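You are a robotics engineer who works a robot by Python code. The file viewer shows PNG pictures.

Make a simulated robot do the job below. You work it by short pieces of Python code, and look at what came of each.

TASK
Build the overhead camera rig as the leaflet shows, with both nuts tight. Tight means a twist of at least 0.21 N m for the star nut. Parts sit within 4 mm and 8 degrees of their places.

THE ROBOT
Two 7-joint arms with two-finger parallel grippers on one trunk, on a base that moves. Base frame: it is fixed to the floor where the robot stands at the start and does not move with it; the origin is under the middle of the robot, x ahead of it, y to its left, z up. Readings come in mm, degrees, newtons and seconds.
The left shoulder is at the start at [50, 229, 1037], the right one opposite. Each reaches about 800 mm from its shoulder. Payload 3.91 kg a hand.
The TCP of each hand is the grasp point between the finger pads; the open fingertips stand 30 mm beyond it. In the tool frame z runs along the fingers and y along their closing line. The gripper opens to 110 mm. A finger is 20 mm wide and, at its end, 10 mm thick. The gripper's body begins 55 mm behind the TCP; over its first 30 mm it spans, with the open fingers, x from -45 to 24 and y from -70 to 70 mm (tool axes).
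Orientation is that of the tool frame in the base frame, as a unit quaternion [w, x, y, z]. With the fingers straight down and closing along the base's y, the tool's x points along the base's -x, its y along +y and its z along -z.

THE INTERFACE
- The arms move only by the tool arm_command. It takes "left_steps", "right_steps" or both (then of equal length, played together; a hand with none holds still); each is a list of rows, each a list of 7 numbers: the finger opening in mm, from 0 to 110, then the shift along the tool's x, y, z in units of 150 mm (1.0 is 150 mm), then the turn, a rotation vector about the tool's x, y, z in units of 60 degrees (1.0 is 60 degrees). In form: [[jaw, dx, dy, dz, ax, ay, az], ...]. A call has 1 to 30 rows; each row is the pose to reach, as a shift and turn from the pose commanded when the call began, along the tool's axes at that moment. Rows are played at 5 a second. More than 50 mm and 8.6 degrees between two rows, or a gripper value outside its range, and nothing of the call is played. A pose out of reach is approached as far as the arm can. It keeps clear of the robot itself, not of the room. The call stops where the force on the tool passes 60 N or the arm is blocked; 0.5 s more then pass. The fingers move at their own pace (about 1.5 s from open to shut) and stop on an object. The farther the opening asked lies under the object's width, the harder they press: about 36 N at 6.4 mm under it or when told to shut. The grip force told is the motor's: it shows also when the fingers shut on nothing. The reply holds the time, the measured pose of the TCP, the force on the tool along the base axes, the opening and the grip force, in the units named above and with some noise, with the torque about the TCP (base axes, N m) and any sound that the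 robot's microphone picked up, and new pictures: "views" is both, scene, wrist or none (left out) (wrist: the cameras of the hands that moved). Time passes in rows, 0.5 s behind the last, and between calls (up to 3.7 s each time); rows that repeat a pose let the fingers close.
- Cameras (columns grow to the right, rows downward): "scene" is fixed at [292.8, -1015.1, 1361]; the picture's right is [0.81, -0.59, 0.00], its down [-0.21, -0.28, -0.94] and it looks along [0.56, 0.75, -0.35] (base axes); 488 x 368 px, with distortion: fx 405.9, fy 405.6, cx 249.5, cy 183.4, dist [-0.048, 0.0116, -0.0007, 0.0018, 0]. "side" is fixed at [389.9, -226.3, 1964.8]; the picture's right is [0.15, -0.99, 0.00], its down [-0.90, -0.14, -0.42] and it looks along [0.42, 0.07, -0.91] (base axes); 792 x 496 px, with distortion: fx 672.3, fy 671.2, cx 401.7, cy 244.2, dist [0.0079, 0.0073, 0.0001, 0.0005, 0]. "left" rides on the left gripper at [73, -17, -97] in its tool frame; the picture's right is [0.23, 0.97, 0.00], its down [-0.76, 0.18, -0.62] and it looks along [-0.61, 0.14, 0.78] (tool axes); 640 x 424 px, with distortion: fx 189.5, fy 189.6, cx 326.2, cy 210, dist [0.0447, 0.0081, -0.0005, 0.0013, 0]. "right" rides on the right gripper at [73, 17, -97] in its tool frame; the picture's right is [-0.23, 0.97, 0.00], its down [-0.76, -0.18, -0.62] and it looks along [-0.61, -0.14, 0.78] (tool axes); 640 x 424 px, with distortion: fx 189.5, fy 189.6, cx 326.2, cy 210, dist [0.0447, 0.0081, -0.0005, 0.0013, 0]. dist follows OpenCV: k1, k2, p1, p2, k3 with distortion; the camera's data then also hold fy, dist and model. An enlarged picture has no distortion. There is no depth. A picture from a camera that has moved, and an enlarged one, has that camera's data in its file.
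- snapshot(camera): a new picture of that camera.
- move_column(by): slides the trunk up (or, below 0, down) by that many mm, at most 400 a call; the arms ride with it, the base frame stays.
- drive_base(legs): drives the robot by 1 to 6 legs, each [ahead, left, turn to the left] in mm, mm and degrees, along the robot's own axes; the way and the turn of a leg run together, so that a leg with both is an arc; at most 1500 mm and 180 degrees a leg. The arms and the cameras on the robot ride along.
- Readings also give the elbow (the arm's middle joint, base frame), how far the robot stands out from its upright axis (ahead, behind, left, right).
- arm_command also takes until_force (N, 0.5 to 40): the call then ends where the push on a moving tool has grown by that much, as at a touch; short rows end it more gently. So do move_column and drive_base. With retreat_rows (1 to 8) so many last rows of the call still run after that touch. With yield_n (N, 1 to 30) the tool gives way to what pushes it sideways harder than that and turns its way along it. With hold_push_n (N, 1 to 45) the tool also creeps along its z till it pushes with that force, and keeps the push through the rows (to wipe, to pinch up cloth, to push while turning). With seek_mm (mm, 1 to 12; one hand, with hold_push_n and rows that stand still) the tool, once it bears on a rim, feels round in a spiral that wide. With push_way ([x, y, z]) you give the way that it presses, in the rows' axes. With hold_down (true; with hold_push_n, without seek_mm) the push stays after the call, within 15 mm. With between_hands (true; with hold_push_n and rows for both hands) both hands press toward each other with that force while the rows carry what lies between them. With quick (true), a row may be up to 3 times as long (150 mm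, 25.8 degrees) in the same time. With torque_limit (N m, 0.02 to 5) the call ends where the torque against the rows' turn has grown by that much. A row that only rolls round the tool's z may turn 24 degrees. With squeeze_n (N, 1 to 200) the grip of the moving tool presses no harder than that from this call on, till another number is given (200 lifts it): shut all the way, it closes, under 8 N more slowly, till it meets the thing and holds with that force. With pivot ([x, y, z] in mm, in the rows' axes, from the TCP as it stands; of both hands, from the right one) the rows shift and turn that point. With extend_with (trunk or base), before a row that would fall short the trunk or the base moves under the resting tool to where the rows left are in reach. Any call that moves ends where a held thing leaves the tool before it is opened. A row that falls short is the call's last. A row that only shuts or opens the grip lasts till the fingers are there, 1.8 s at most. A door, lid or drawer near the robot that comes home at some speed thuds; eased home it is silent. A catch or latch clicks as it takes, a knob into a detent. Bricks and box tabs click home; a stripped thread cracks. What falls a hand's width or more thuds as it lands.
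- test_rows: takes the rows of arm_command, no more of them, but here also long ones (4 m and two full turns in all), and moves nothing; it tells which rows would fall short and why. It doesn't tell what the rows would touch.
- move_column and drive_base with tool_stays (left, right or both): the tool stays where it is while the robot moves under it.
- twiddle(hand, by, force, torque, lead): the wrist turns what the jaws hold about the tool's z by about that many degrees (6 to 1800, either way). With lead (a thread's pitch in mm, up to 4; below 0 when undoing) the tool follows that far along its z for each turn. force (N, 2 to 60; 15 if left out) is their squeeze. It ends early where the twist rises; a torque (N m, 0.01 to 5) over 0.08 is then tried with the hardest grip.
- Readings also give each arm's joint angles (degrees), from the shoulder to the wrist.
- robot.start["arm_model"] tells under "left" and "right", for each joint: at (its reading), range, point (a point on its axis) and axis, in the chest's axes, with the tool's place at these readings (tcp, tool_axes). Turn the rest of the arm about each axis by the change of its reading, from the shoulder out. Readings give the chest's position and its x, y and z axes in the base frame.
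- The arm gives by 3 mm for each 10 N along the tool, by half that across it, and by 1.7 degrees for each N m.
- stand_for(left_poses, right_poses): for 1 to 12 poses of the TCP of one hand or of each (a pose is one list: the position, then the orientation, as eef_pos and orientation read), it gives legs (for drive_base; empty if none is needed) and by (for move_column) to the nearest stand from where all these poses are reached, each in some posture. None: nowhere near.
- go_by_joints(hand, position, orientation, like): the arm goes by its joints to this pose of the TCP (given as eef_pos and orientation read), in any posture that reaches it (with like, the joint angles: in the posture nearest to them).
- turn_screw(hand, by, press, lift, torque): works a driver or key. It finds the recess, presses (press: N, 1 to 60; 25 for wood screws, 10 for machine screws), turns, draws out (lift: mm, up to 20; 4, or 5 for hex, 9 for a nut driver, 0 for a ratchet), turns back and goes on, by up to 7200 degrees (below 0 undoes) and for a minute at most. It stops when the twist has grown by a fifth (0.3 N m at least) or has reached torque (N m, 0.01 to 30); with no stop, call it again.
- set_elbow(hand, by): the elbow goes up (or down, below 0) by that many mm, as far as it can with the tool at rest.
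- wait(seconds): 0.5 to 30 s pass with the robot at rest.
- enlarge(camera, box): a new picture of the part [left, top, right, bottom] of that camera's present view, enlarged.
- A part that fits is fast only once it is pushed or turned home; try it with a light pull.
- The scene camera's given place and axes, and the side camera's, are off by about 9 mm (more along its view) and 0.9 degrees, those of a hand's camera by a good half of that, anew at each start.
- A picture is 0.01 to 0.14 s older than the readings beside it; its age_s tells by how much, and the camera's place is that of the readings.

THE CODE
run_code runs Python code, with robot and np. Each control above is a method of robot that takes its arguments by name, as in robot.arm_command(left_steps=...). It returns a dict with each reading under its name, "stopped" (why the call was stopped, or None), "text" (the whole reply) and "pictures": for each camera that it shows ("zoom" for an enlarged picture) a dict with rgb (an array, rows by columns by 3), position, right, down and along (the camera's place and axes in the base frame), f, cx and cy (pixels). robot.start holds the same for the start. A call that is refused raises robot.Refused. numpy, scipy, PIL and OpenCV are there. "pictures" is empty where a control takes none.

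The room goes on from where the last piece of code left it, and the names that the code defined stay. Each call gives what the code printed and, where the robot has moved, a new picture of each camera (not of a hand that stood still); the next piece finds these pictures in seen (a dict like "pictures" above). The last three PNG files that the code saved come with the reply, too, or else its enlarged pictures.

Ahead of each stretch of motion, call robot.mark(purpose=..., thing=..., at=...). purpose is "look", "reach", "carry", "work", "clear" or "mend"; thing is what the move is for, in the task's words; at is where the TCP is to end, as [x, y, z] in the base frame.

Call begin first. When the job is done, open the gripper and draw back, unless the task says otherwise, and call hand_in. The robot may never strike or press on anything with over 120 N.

Request:
begin()

```text
The code runs in /workdir/runs/start0.
time_s: 0.0
left_eef_pos: [431.8, 212.0, 1073.4]
left_orientation: [0.001, 0.001, 1.0, 0.0]
left_ft_force: [0.1, -0.2, -0.9]
left_wrist_torque: [0.0, 0.01, 0.01]
left_finger_gap: 109.8
left_finger_force: 0.1
left_joint angles: [111.7, 43.3, -77.6, 94.3, -70.4, 115.2, -122.7]
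left_elbow: [269.5, 427.9, 1127.3]
right_eef_pos: [377.8, -174.1, 1041.6]
right_orientation: [0.0, 0.001, 1.0, -0.001]
right_ft_force: [-0.6, 0.3, -0.5]
right_wrist_torque: [-0.02, 0.02, 0.0]
right_finger_gap: 109.9
right_finger_force: 0.1
right_joint angles: [102.8, 42.9, -67.8, 109.4, -69.1, 115.2, -106.9]
right_elbow: [281.5, -425.6, 1097.8]
trunk travel left (down, up): [-257.0, 246.0]
robot x, y, heading: [-0.8, -2.2, -0.0]
stands out: [479.0, 295.0, 495.0, 494.0]
chest position: [-1.4, -1.1, 1036.8]
chest axes: [[1.0, 0.0, 0.0], [0.0, 1.0, 0.0], [0.0, 0.0, 1.0]]
at 0 s; pictures: scene, right, left, side
```

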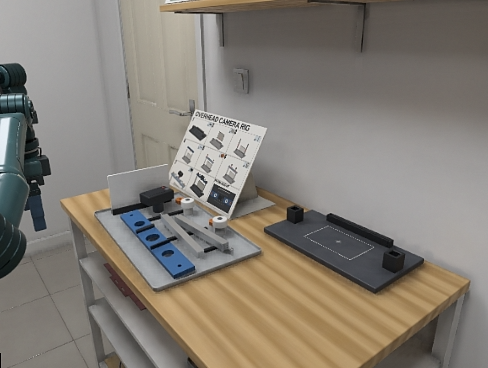

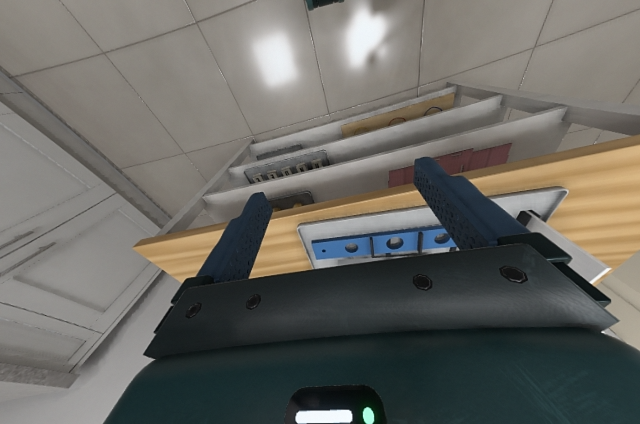

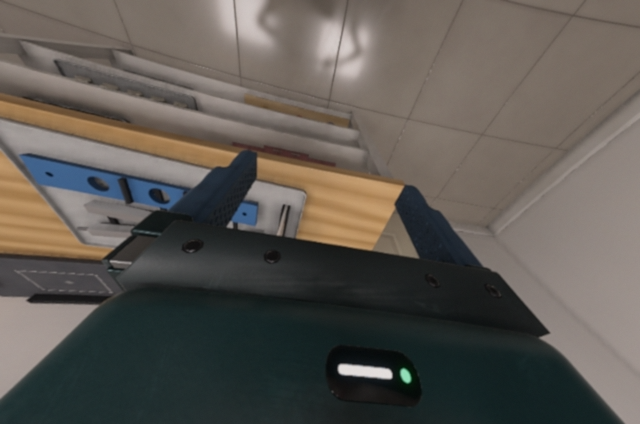

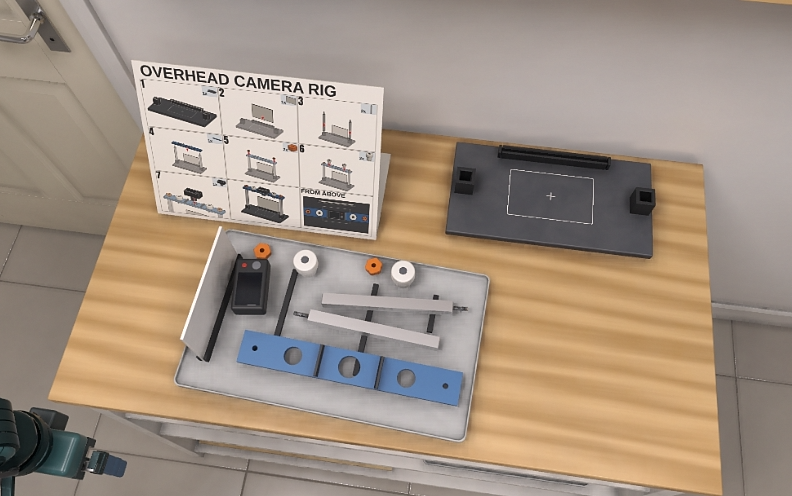

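```python
from PIL import Image
import cv2
def save(p,name):
    Image.fromarray(p['rgb']).save(name)
r=robot.enlarge(camera='side',box=[125,55,395,245])
z=r['pictures']['zoom']; print({k:v for k,v in z.items() if k!='rgb'}, z['rgb'].shape)
save(z,'leaf.png')
print(robot.start.keys())
print(robot.start['arm_model'])
for k,p in robot.start['pictures'].items(): print(k,{a:b for a,b in p.items() if a!='rgb'})
```

```text
{'position': array([ 389.9, -226.3, 1964.8]), 'right': array([ 0.1547, -0.988 ,  0.    ]), 'down': array([-0.8965, -0.1404, -0.4202]), 'along': array([ 0.4151,  0.065 , -0.9074]), 'f': 1760.8, 'cx': 766.7, 'cy': 495.9, 'age_s': 0.053} (498, 792, 3)
dict_keys(['stopped', 'text', 'time_s', 'left_eef_pos', 'left_orientation', 'left_ft_force', 'left_wrist_torque', 'left_finger_gap', 'left_finger_force', 'left_joint angles', 'left_elbow', 'right_eef_pos', 'right_orientation', 'right_ft_force', 'right_wrist_torque', 'right_finger_gap', 'right_finger_force', 'right_joint angles', 'right_elbow', 'trunk travel left (down, up)', 'robot x, y, heading', 'stands out', 'chest position', 'chest axes', 'pictures', 'arm_model'])
{'left': {'at': [111.75, 43.26, -77.62, 94.34, -70.44, 115.16, -122.7], 'range': [[-66.0, 170.0], [-23.0, 147.0], [-147.0, 147.0], [2.0, 144.0], [-164.0, 164.0], [-115.0, 115.0], [-172.0, 172.0]], 'point': [[50.0, 164.6, 0.0], [50.0, 229.0, 0.0], [112.9, 292.7, 25.1], [270.5, 427.2, 92.6], [331.8, 366.7, 139.5], [431.7, 211.5, 226.3], [431.7, 211.5, 171.3]], 'axis': [[0.0, -1.0, 0.0], [-0.3705, 0.0, 0.9288], [-0.6764, -0.6853, -0.2698], [0.4984, -0.1561, -0.8528], [-0.4895, 0.7611, -0.4254], [0.8411, 0.5409, -0.0001], [-0.0001, 0.0003, 1.0]], 'slides': [False, False, False, False, False, False, False], 'tcp': [431.7, 211.4, 36.3], 'tool_axes': [[-1.0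, -0.0007, -0.0001], [-0.0007, 1.0, -0.0003], [0.0001, -0.0003, -1.0]]}, 'right': {'at': [102.84, 42.87, -67.82, 109.41, -69.12, 115.16, -106.87], 'range': [[-66.0, 170.0], [-23.0, 147.0], [-147.0, 147.0], [2.0, 144.0], [-164.0, 164.0], [-115.0, 115.0], [-172.0, 172.0]], 'point': [[50.0, -164.6, 0.0], [50.0, -229.0, 0.0], [116.5, -292.3, 15.2], [282.1, -426.3, 60.7], [324.3, -351.5, 107.9], [377.9, -174.8, 194.6], [377.9, -174.8, 139.6]], 'axis': [[0.0, -1.0, 0.0], [0.2223, 0.0, -0.975], [0.7146, -0.6803, 0.1629], [-0.4562, -0.2767, 0.8457], [0.2626, 0.8662, 0.4251], [-0.957, 0.29, 0.0001], [-0.0002, -0.0001, -1.0]], 'slides': [False, False, False, False, False, False, False], 'tcp': [377.9, -174.8, 4.6], 'tool_axes': [[-1.0, -0.0002, 0.0002], [-0.0002, 1.0, -0.0001], [-0.0002, -0.0001, -1.0]]}}
scene {'position': array([  292.8, -1015.1,  1361. ]), 'right': array([ 0.8051, -0.5931,  0.    ]), 'down': array([-0.2084, -0.2828, -0.9363]), 'along': array([ 0.5553,  0.7538, -0.3513]), 'f': 405.9, 'cx': 249.5, 'cy': 183.4, 'fy': 405.6, 'dist': array([-0.048 ,  0.0116, -0.0007,  0.0018,  0.    ]), 'model': 'radial', 'age_s': 0.049}
right {'position': array([ 305.8, -157.8, 1140.6]), 'right': array([ 0.228 ,  0.9737, -0.    ]), 'down': array([ 0.7607, -0.178 ,  0.6242]), 'along': array([ 0.6077, -0.1423, -0.7812]), 'f': 189.5, 'cx': 326.2, 'cy': 210.0, 'fy': 189.6, 'dist': array([ 0.0447,  0.0081, -0.0005,  0.0013,  0.    ]), 'model': 'radial', 'age_s': 0.041}
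left {'position': array([ 359.4,  195.5, 1169.5]), 'right': array([-2.297e-01,  9.733e-01,  2.000e-04]), 'down': array([0.7612, 0.1795, 0.6232]), 'along': array([ 0.6065,  0.1434, -0.782 ]), 'f': 189.5, 'cx': 326.2, 'cy': 210.0, 'fy': 189.6, 'dist': array([ 0.0447,  0.0081, -0.0005,  0.0013,  0.    ]), 'model': 'radial', 'age_s': 0.022}
side {'position': array([ 389.9, -226.3, 1964.8]), 'right': array([ 0.1547, -0.988 ,  0.    ]), 'down': array([-0.8965, -0.1404, -0.4202]), 'along': array([ 0.4151,  0.065 , -0.9074]), 'f': 672.3, 'cx': 401.7, 'cy': 244.2, 'fy': 671.2, 'dist': array([0.0079, 0.0073, 0.0001, 0.0005, 0.    ]), 'model': 'radial', 'age_s': 0.053}
at 0 s; pictures: leaf.png
```

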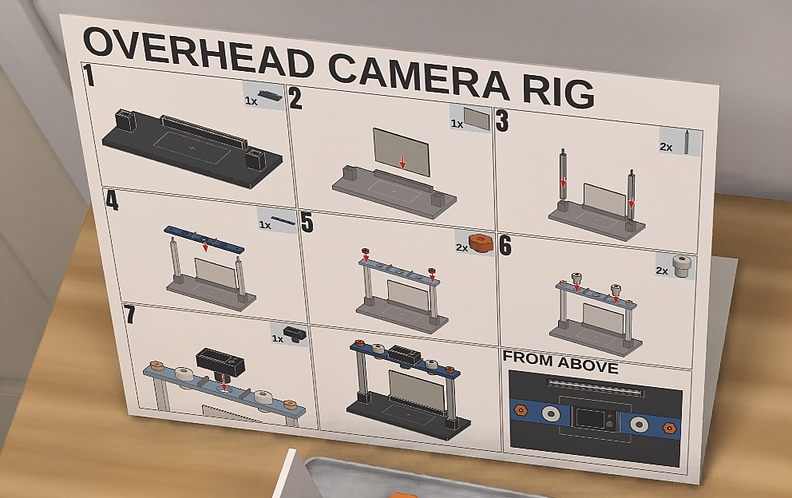

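```python
def zoom(cam,box,name=None):
    r=robot.enlarge(camera=cam,box=box); z=r['pictures']['zoom']
    if name: save(z,name)
    return z
a=zoom('side',[140,75,290,170],'a.png')
b=zoom('side',[265,85,390,200],'b.png')
c=zoom('side',[290,180,382,240],'c.png')
```

```text
at 0 s; pictures: a.png, b.png, c.png
```

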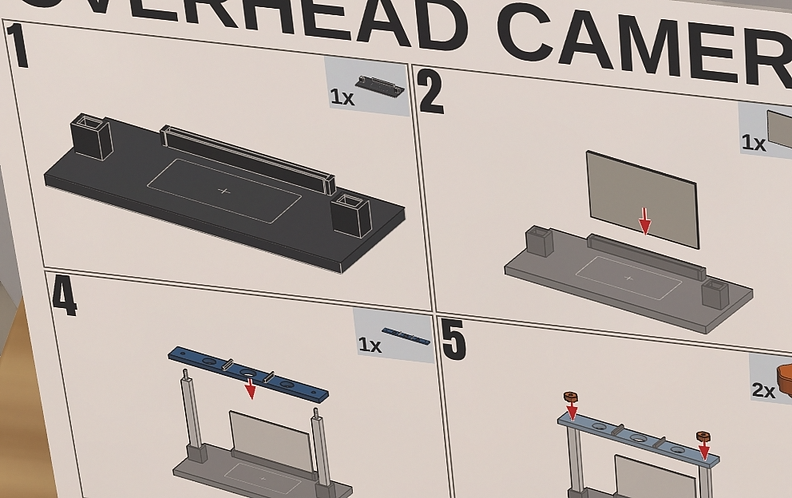

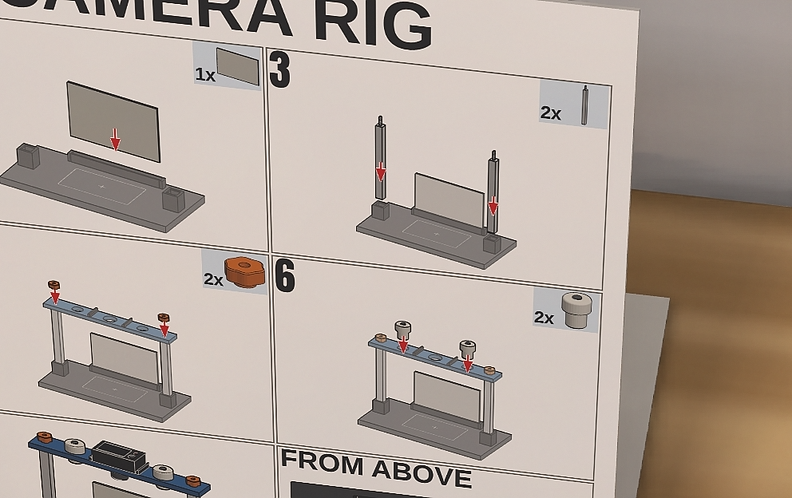

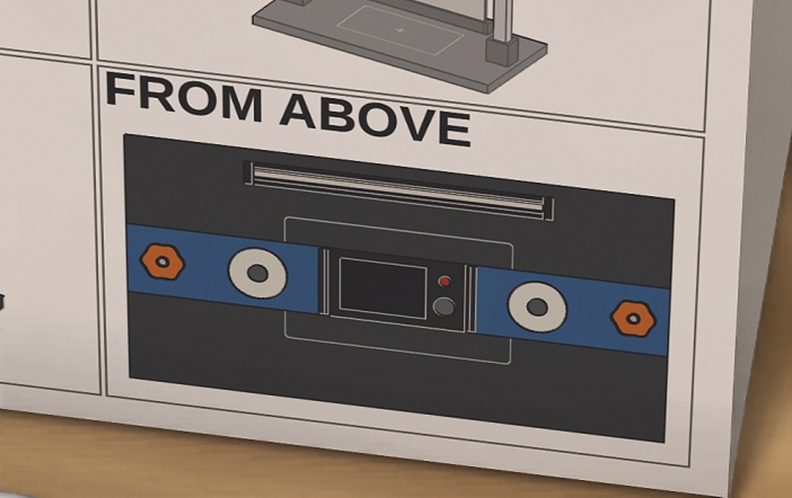

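```python
a=zoom('side',[150,165,240,222],'a.png')
b=zoom('side',[222,172,312,230],'b.png')
c=zoom('side',[150,120,310,185],'c.png')
```

```text
at 0 s; pictures: a.png, b.png, c.png
```

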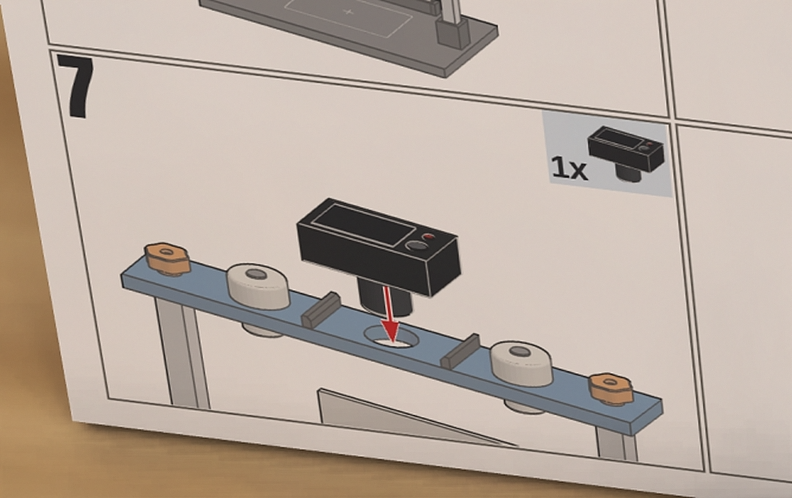

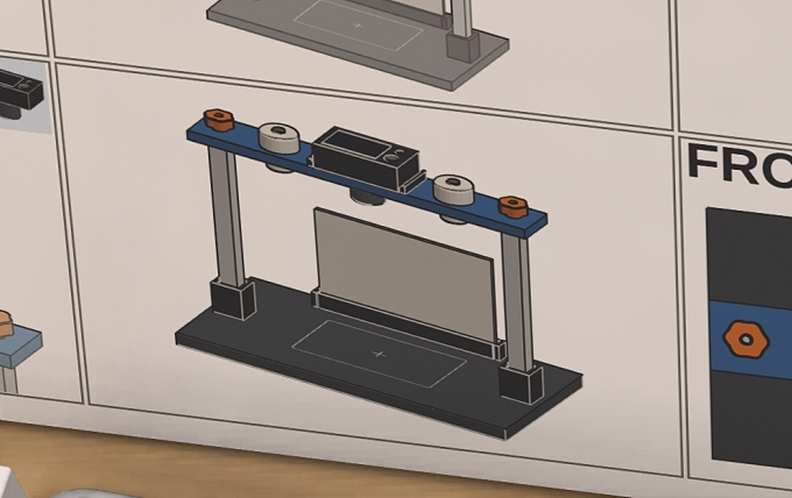

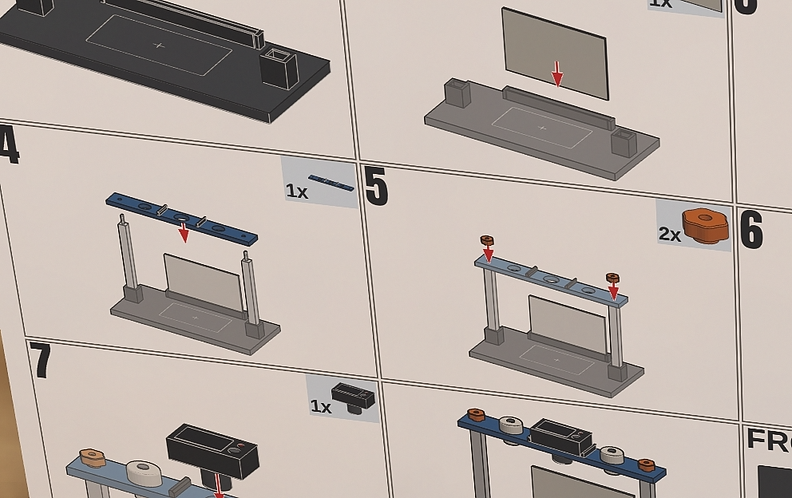

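```python
a=zoom('side',[165,215,505,445],'a.png')
b=zoom('side',[435,125,675,275],'b.png')
c=zoom('scene',[85,150,285,300],'c.png')
```

```text
at 0 s; pictures: a.png, b.png, c.png
```

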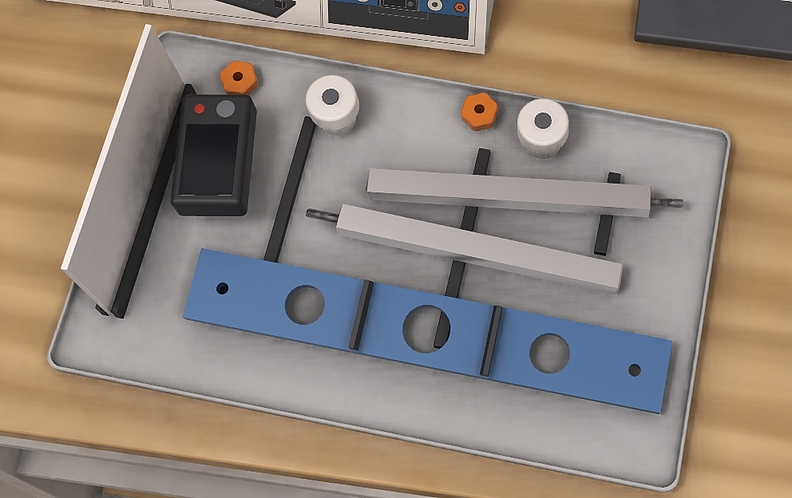

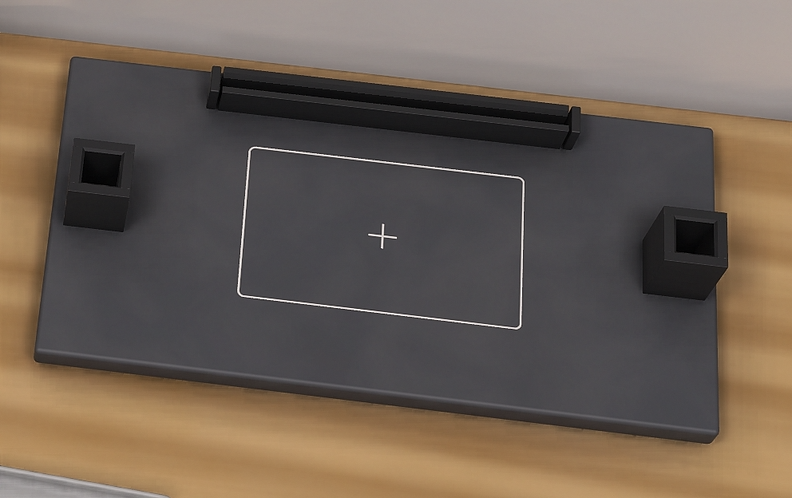

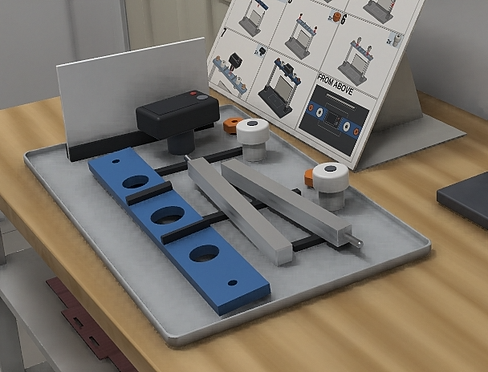

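```python
Z={}
def zz(key,cam,box,scale=1):
    z=zoom(cam,box); Z[key]=z
    im=Image.fromarray(z['rgb'])
    if scale!=1: im=im.resize((im.width*scale,im.height*scale),Image.LANCZOS)
    im.save(key+'.png'); z['scale']=scale
    return z
zz('sc_base','scene',[255,180,435,315],2)
zz('sc_tl','scene',[90,160,200,243],2)
zz('sc_tr','scene',[150,195,270,295],2)
for k in Z: print(k,Z[k]['f'],Z[k]['cx'],Z[k]['cy'],Z[k]['rgb'].shape)
```

```text
sc_base 1086.8 -14.8 11.9 (372, 488, 3)
sc_tl 1774.7 704.8 105.8 (372, 488, 3)
sc_tr 1495.9 391.0 -42.8 (372, 488, 3)
at 0 s; pictures: sc_base.png, sc_tl.png, sc_tr.png
```

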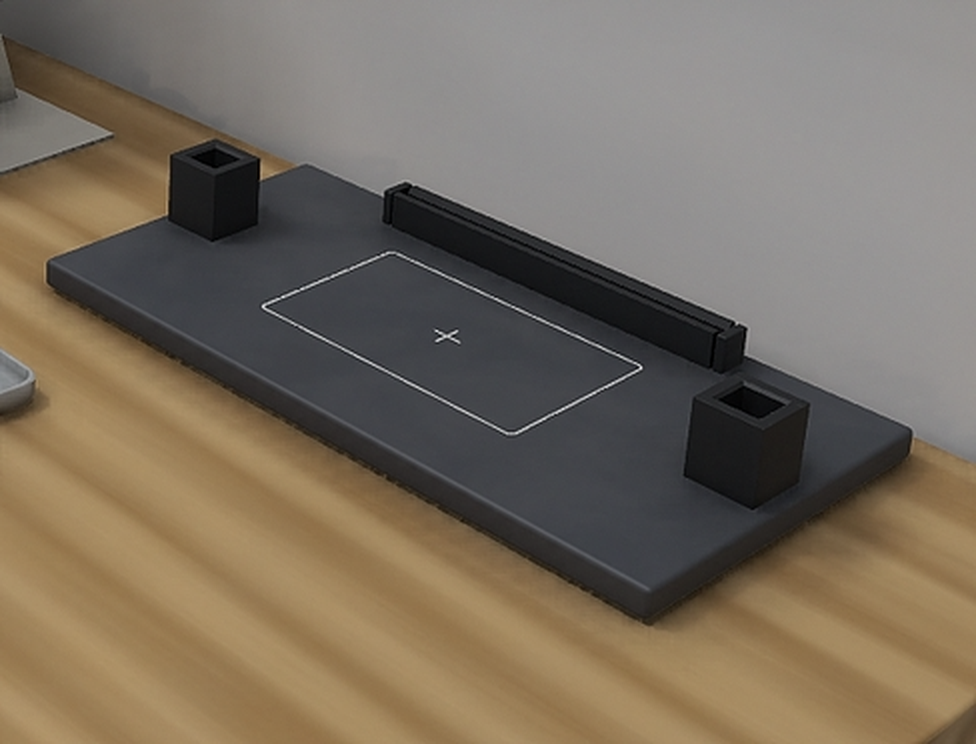

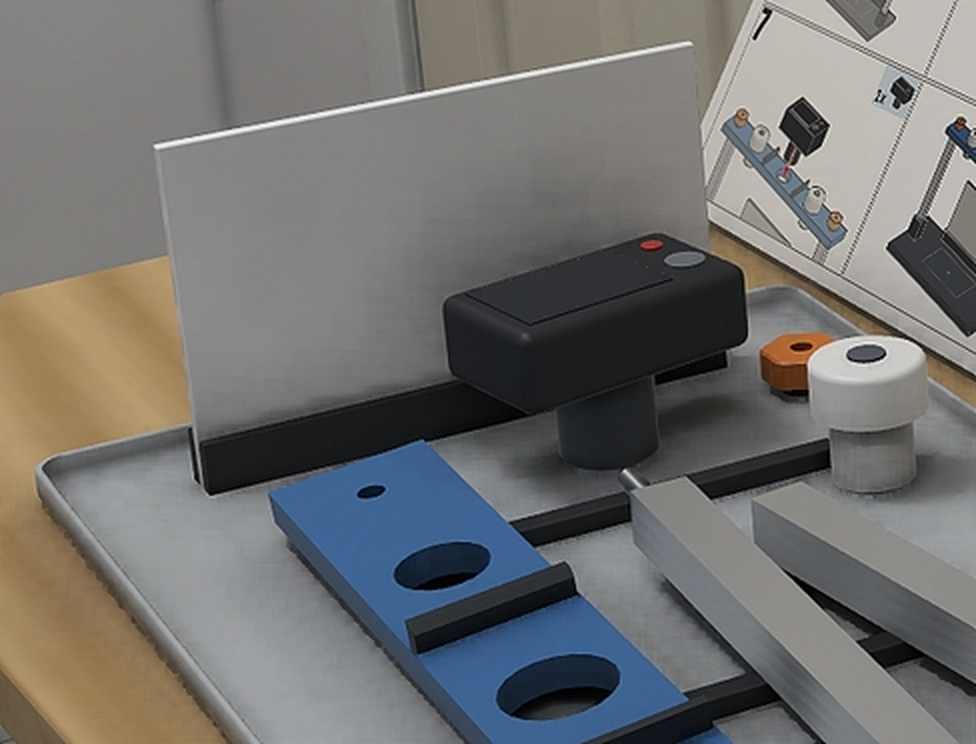

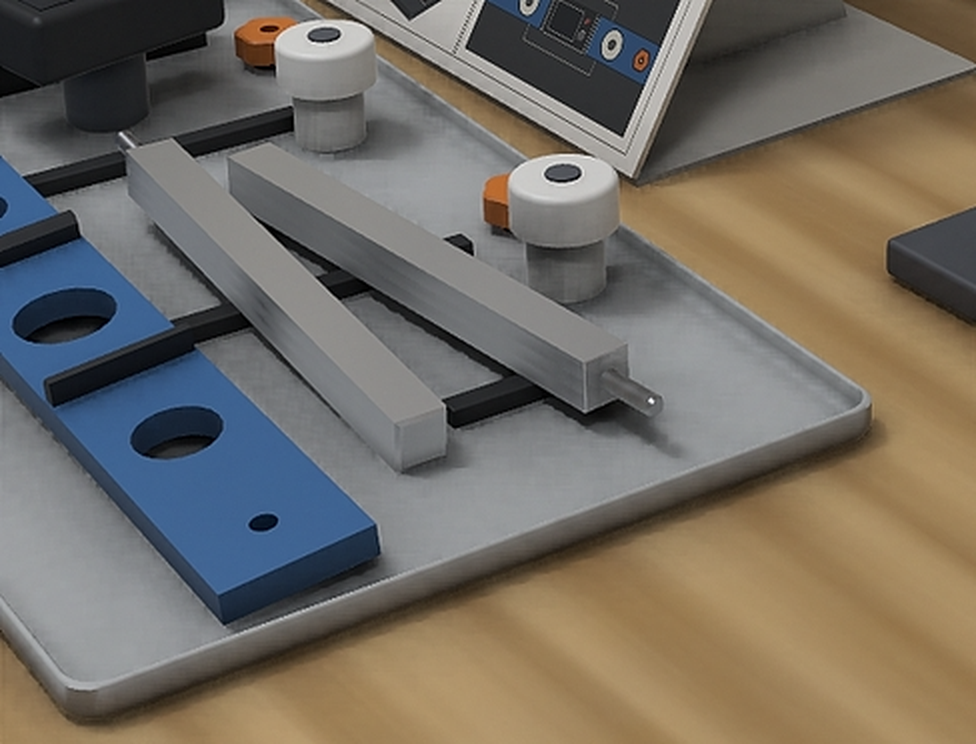

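```python
zz('sd_base','side',[440,130,665,270],2)
zz('sd_tl','side',[170,220,400,365],2)
zz('sd_tr','side',[270,250,500,412],2)
for k in Z: print(k,Z[k]['f'],Z[k]['cx'],Z[k]['cy'],Z[k]['rgb'].shape)
```

```text
sc_base 1086.8 -14.8 11.9 (372, 488, 3)
sc_tl 1774.7 704.8 105.8 (372, 488, 3)
sc_tr 1495.9 391.0 -42.8 (372, 488, 3)
sd_base 2372.1 -135.1 405.2 (498, 792, 3)
sd_tl 2306.9 796.1 83.0 (498, 792, 3)
sd_tr 2065.6 447.2 -17.9 (498, 792, 3)
at 0 s; pictures: sd_base.png, sd_tl.png, sd_tr.png
```

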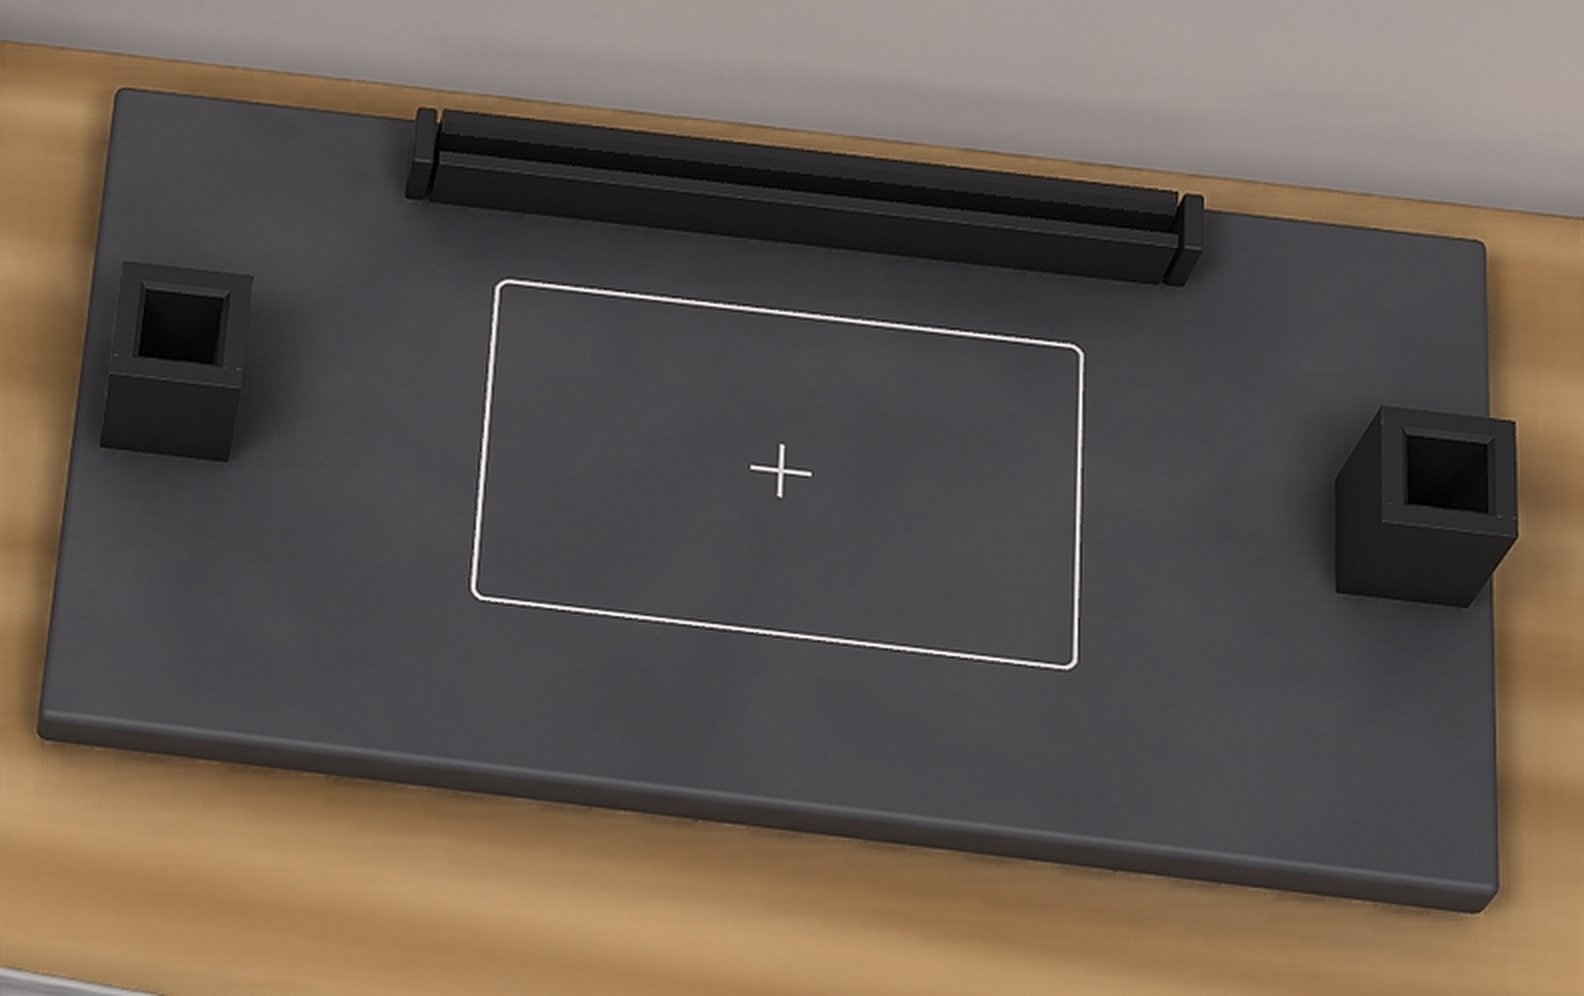

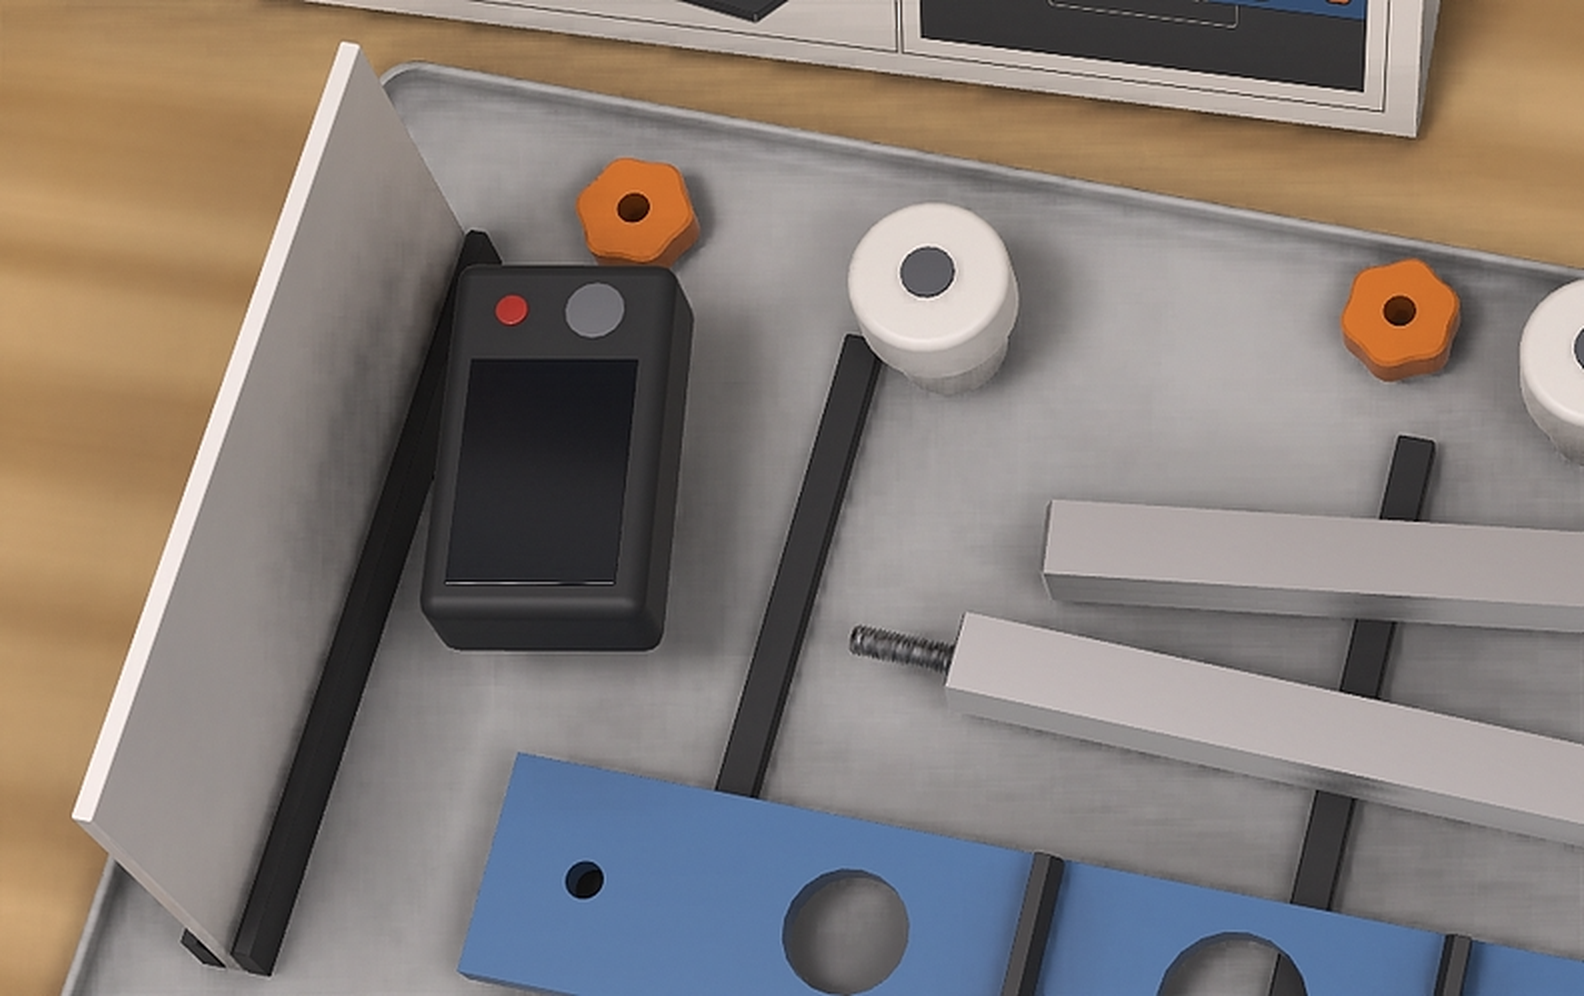

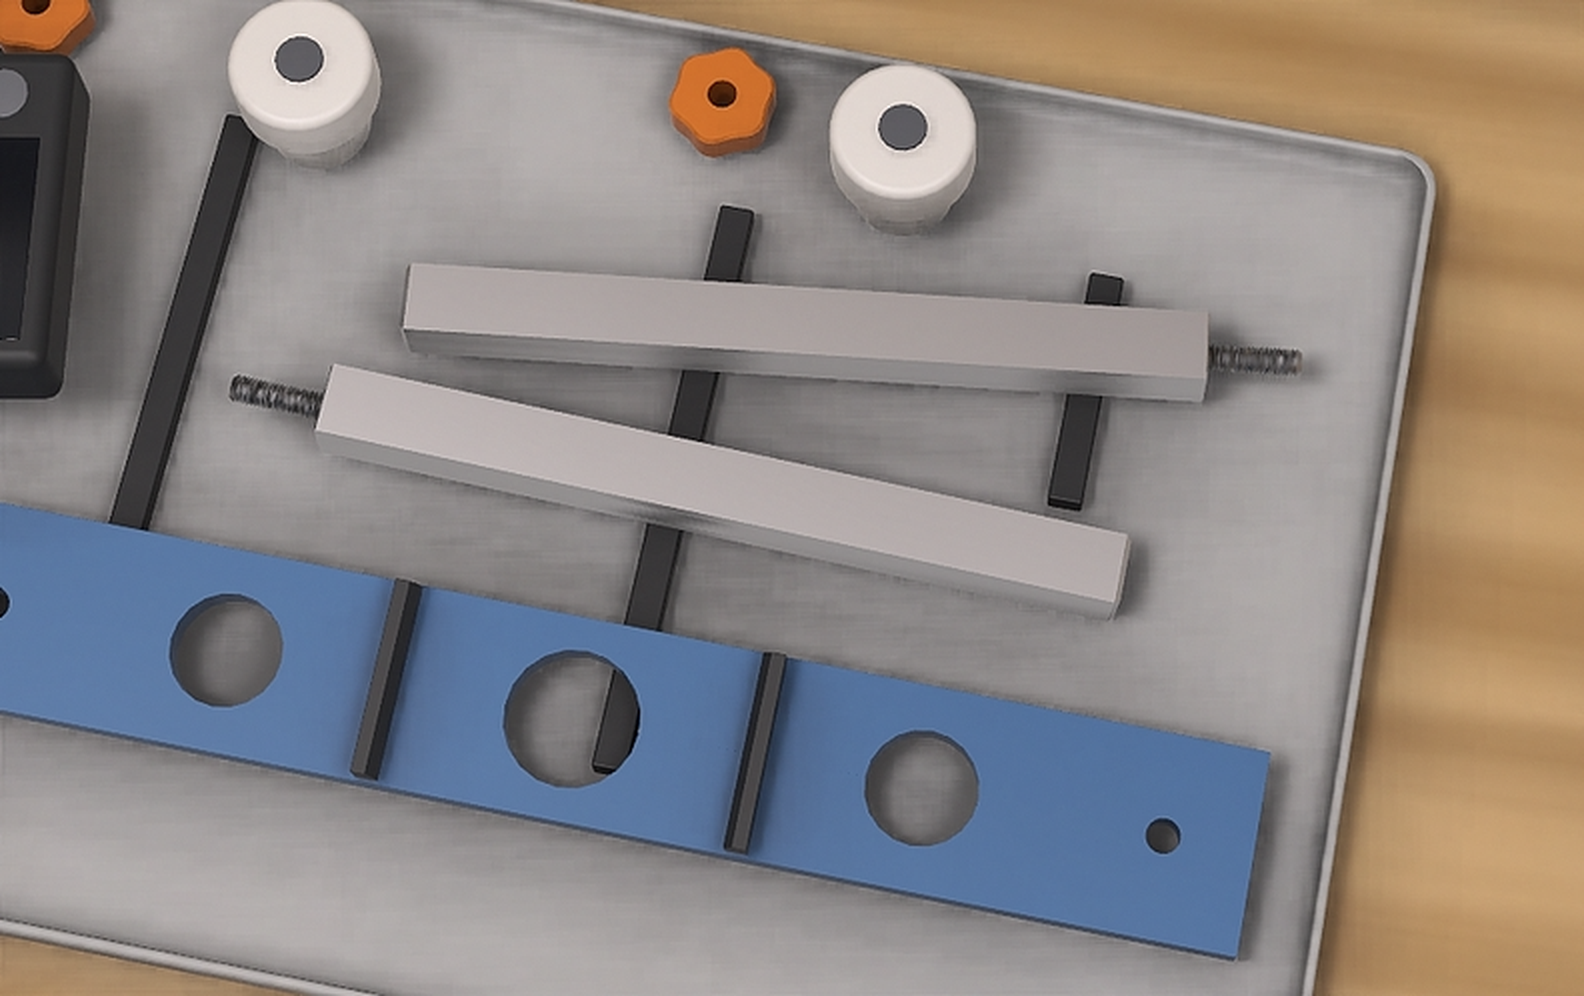

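```python
from scipy.spatial.transform import Rotation as Rot
from scipy.optimize import least_squares
np.set_printoptions(precision=1,suppress=True,linewidth=150)
def camR(p): return np.array([p['right'],p['down'],p['along']]).T
def nrm(p,uv):
    s=p.get('scale',1); u=(uv[0]+.5)/s-.5; v=(uv[1]+.5)/s-.5
    if 'dist' in p:
        K=np.array([[p['f'],0,p['cx']],[0,p['fy'],p['cy']],[0,0,1.]])
        return cv2.undistortPoints(np.array([[[u,v]]],float),K,np.array(p['dist'],float))[0,0]
    return np.array([(u-p['cx'])/p['f'],(v-p['cy'])/p['f']])
def ray0(p,uv):
    n=nrm(p,uv); d=camR(p)@np.array([n[0],n[1],1]); return np.array(p['position'],float),d/np.linalg.norm(d)
def tri(rays):
    A=np.zeros((3,3));b=np.zeros(3)
    for o,d in rays:
        M=np.eye(3)-np.outer(d,d);A+=M;b+=M@o
    X=np.linalg.solve(A,b)
    return X,[np.linalg.norm(np.cross(X-o,d)) for o,d in rays]
C={'cross':[('sd_base',781,470),('sc_base',447,336)],
'rFL':[('sd_base',498,279),('sc_base',391,250)],'rNL':[('sd_base',471,597),('sc_base',259,305)],
'rNR':[('sd_base',1076,670),('sc_base',512,437)],'rFR':[('sd_base',1083,345),('sc_base',645,367)],
'sL_FL':[('sd_base',123,261),('sc_base',215,139)],'sL_FR':[('sd_base',254,275),('sc_base',260,156)],
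'sL_NL':[('sd_base',110,371),('sc_base',170,154)],'sL_NR':[('sd_base',242,386),('sc_base',215,173)],
'sR_FL':[('sd_base',1381,406),('sc_base',742,376)],'sR_FR':[('sd_base',1516,421),('sc_base',809,403)],
'sR_NL':[('sd_base',1381,520),('sc_base',694,398)],'sR_NR':[('sd_base',1517,536),('sc_base',762,426)],
'sL_bNL':[('sd_base',101,446),('sc_base',168,220)],'sL_bNR':[('sd_base',228,461),('sc_base',212,241)],
'sR_bNL':[('sd_base',1337,592),('sc_base',684,476)],'sR_bNR':[('sd_base',1468,607),('sc_base',753,509)],
'lampL':[('sd_tl',927,271),('sc_tl',866,354)],'lampR':[('sd_tr',903,127),('sc_tr',563,173)],
'nutL':[('sd_tl',633,207),('sc_tl',803,346)],'red':[('sd_tl',511,309),('sc_tl',651,245)],'grey':[('sd_tl',595,309),('sc_tl',684,259)],
'panF':[('sd_tl',350,43),('sc_tl',691,43)],'panN':[('sd_tl',84,819),('sc_tl',157,147)],
'bhL':[('sd_tl',584,880),('sc_tl',371,491)],'bhR':[('sd_tr',1163,835),('sc_tr',263,522)],
'bFR':[('sd_tr',1271,752),('sc_tr',376,523)],'bNR':[('sd_tr',1237,957),('sc_tr',220,595)],
'bFL':[('sd_tl',518,752),('sc_tl',422,439)],'bNL':[('sd_tl',458,970),('sc_tl',270,492)],
'pF_FL':[('sd_tr',411,264),('sc_tr',269,142)],'pF_NL':[('sd_tr',404,327),('sc_tr',229,155)],
'pF_FR':[('sd_tr',1208,311),('sc_tr',627,343)],'pF_NR':[('sd_tr',1206,376),('sc_tr',584,362)],
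'pN_FL':[('sd_tr',332,364),('sc_tr',172,138)],'pN_NL':[('sd_tr',316,430),('sc_tr',127,151)],
'pN_FR':[('sd_tr',1128,534),('sc_tr',444,404)],'pN_NR':[('sd_tr',1116,602),('sc_tr',397,421)]}
for k,o in C.items():
    X,e=tri([ray0(Z[a],(u,v)) for a,u,v in o]); print(k,X,np.round(e,1))
```

```text
cross [1034.4 -405.1  853.9] [6. 6.]
rFL [1080.8 -325.1  854.6] [6.5 6.5]
rNL [ 984.  -327.2  853.2] [5.9 5.9]
rNR [ 987.2 -485.1  853.8] [5.6 5.6]
rFR [1084.4 -482.4  855.5] [6.2 6.2]
sL_FL [1047.8 -223.9  890.9] [6.8 6.8]
sL_FR [1048.  -258.5  893. ] [6.5 6.5]
sL_NL [1014.4 -224.8  890.9] [6.6 6.6]
sL_NR [1014.9 -259.2  892.1] [6.3 6.3]
sR_FL [1055.1 -550.6  892.1] [6.1 6.1]
sR_FR [1054.  -583.9  895. ] [6.3 6.3]
sR_NL [1020.9 -550.8  893.1] [5.9 5.9]
sR_NR [1020.  -584.2  895.9] [5.8 5.8]
sL_bNL [1014.  -225.3  852.1] [6.5 6.5]
sL_bNR [1014.6 -259.4  852.8] [6.2 6.2]
sR_bNL [1020.  -551.4  855.3] [5.7 5.7]
sR_bNR [1020.4 -585.1  856.3] [5.5 5.5]
lampL [824.   17.  880.5] [6.3 6.3]
lampR [ 829.8 -157.   882.1] [5.6 5.6]
nutL [842.7 104.9 849.2] [6.3 6.3]
red [789.7 113.5 899.2] [6.6 6.6]
grey [792.8  92.6 899.6] [6.6 6.6]
panF [828.5 150.9 959.3] [7.1 7.1]
panN [632.  158.7 956.4] [5.8 5.8]
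bhL [662.4  71.7 851.3] [5.4 5.4]
bhR [ 650.9 -257.3  848. ] [4. 4.]
bFR [ 677.3 -283.3  851.1] [4.1 4.1]
bNR [ 622.8 -281.5  844.4] [3.3 3.3]
bFL [690.6  95.3 854.7] [5.8 5.8]
bNL [636.3  97.5 848.3] [5.2 5.2]
pF_FL [775.5 -23.9 859.7] [5.5 5.5]
pF_NL [756.8 -25.9 859.9] [5.3 5.3]
pF_FR [ 796.  -249.8  862.5] [5.2 5.2]
pF_NR [ 776.9 -251.7  862.1] [5. 5.]
pN_FL [740.9  -9.2 865.4] [5.4 5.4]
pN_NL [721.6  -8.9 864.8] [5.2 5.2]
pN_FR [ 730.5 -236.4  854.4] [4.9 4.9]
pN_NR [ 711.7 -235.9  853.7] [4. 4.]
at 0 s; pictures: none, as the robot has not moved
```

```python
zz('l_beam','left',[10,110,270,280],2)
zz('r_beam','right',[290,180,470,299],2)
zz('sd_grip','side',[20,410,150,492],1)
```

```text
at 0 s; pictures: l_beam.png, r_beam.png, sd_grip.png
```

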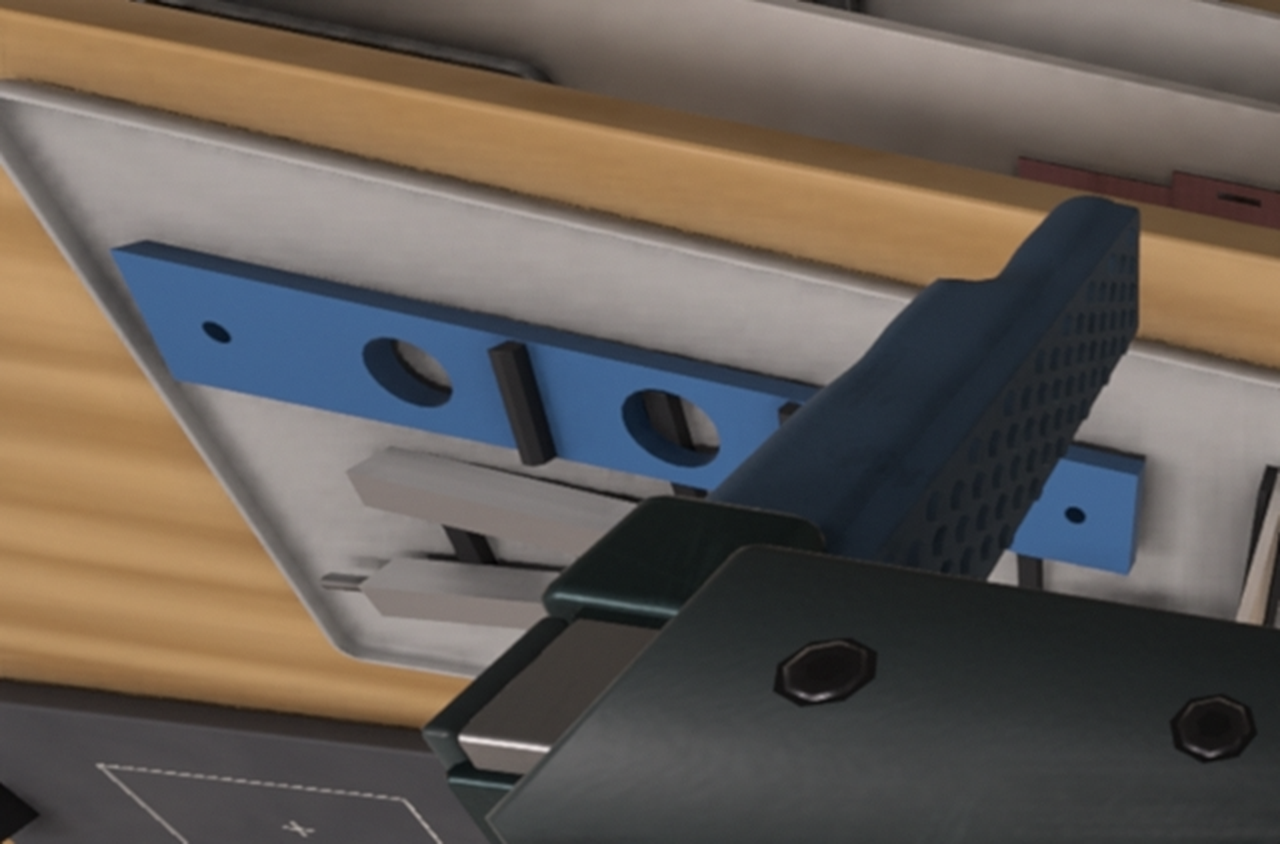

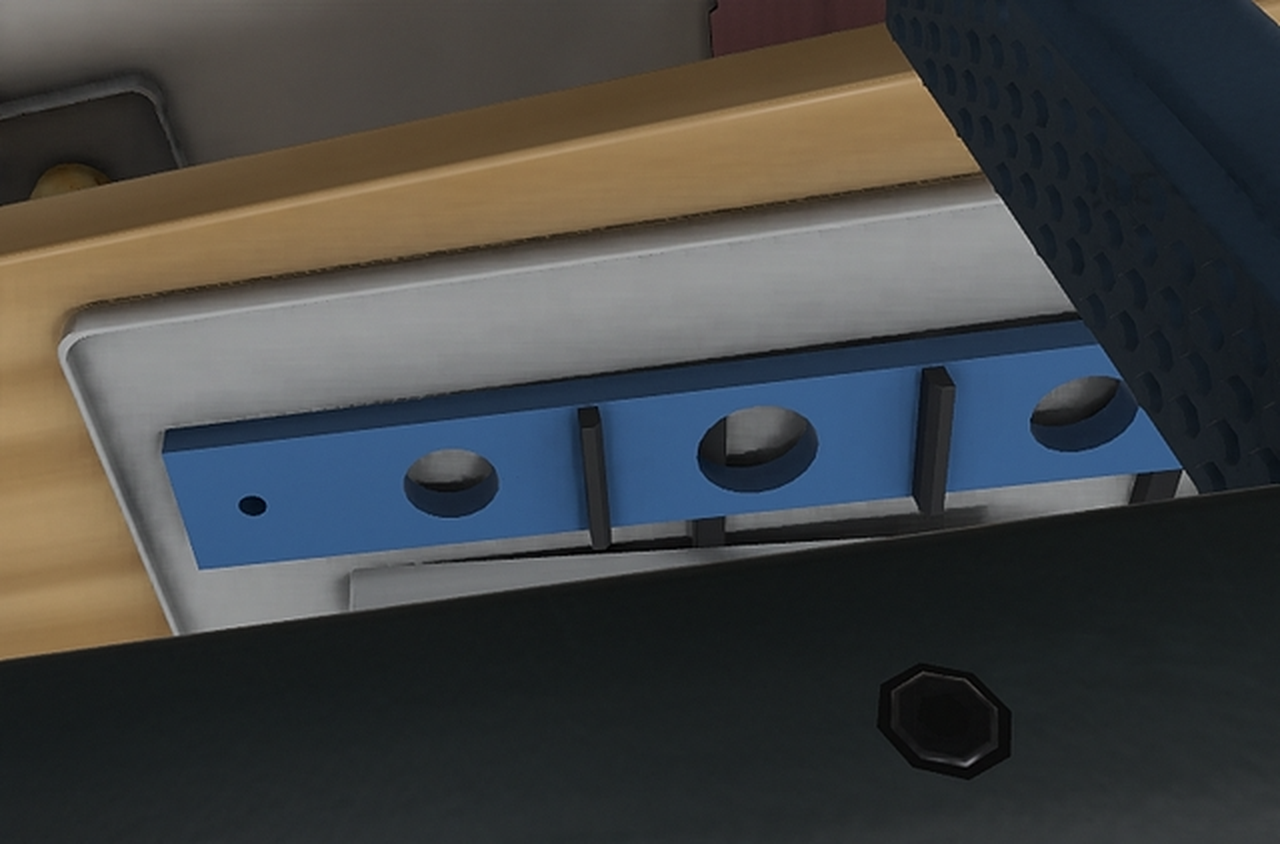

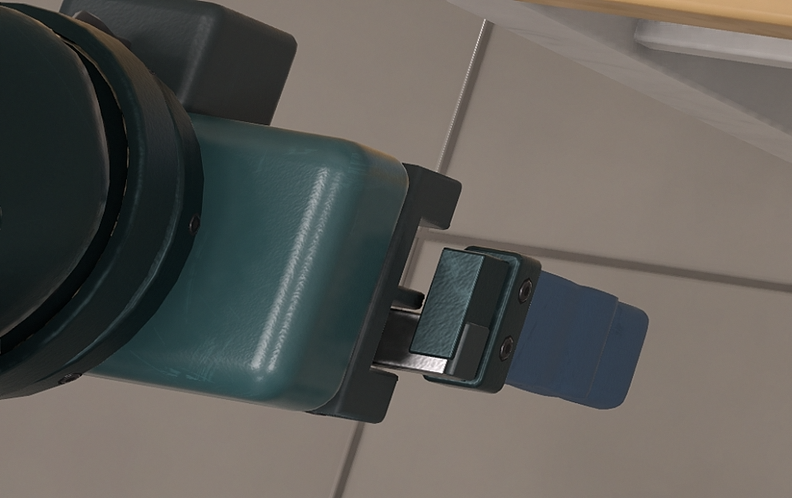

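```python
zz('sc_grip','scene',[0,150,110,233],2)
zz('sc_all','scene',[0,0,488,368],3)
zz('sd_all','side',[0,0,792,496],2)
```

```text
at 0 s; pictures: sc_grip.png, sc_all.png, sd_all.png
```

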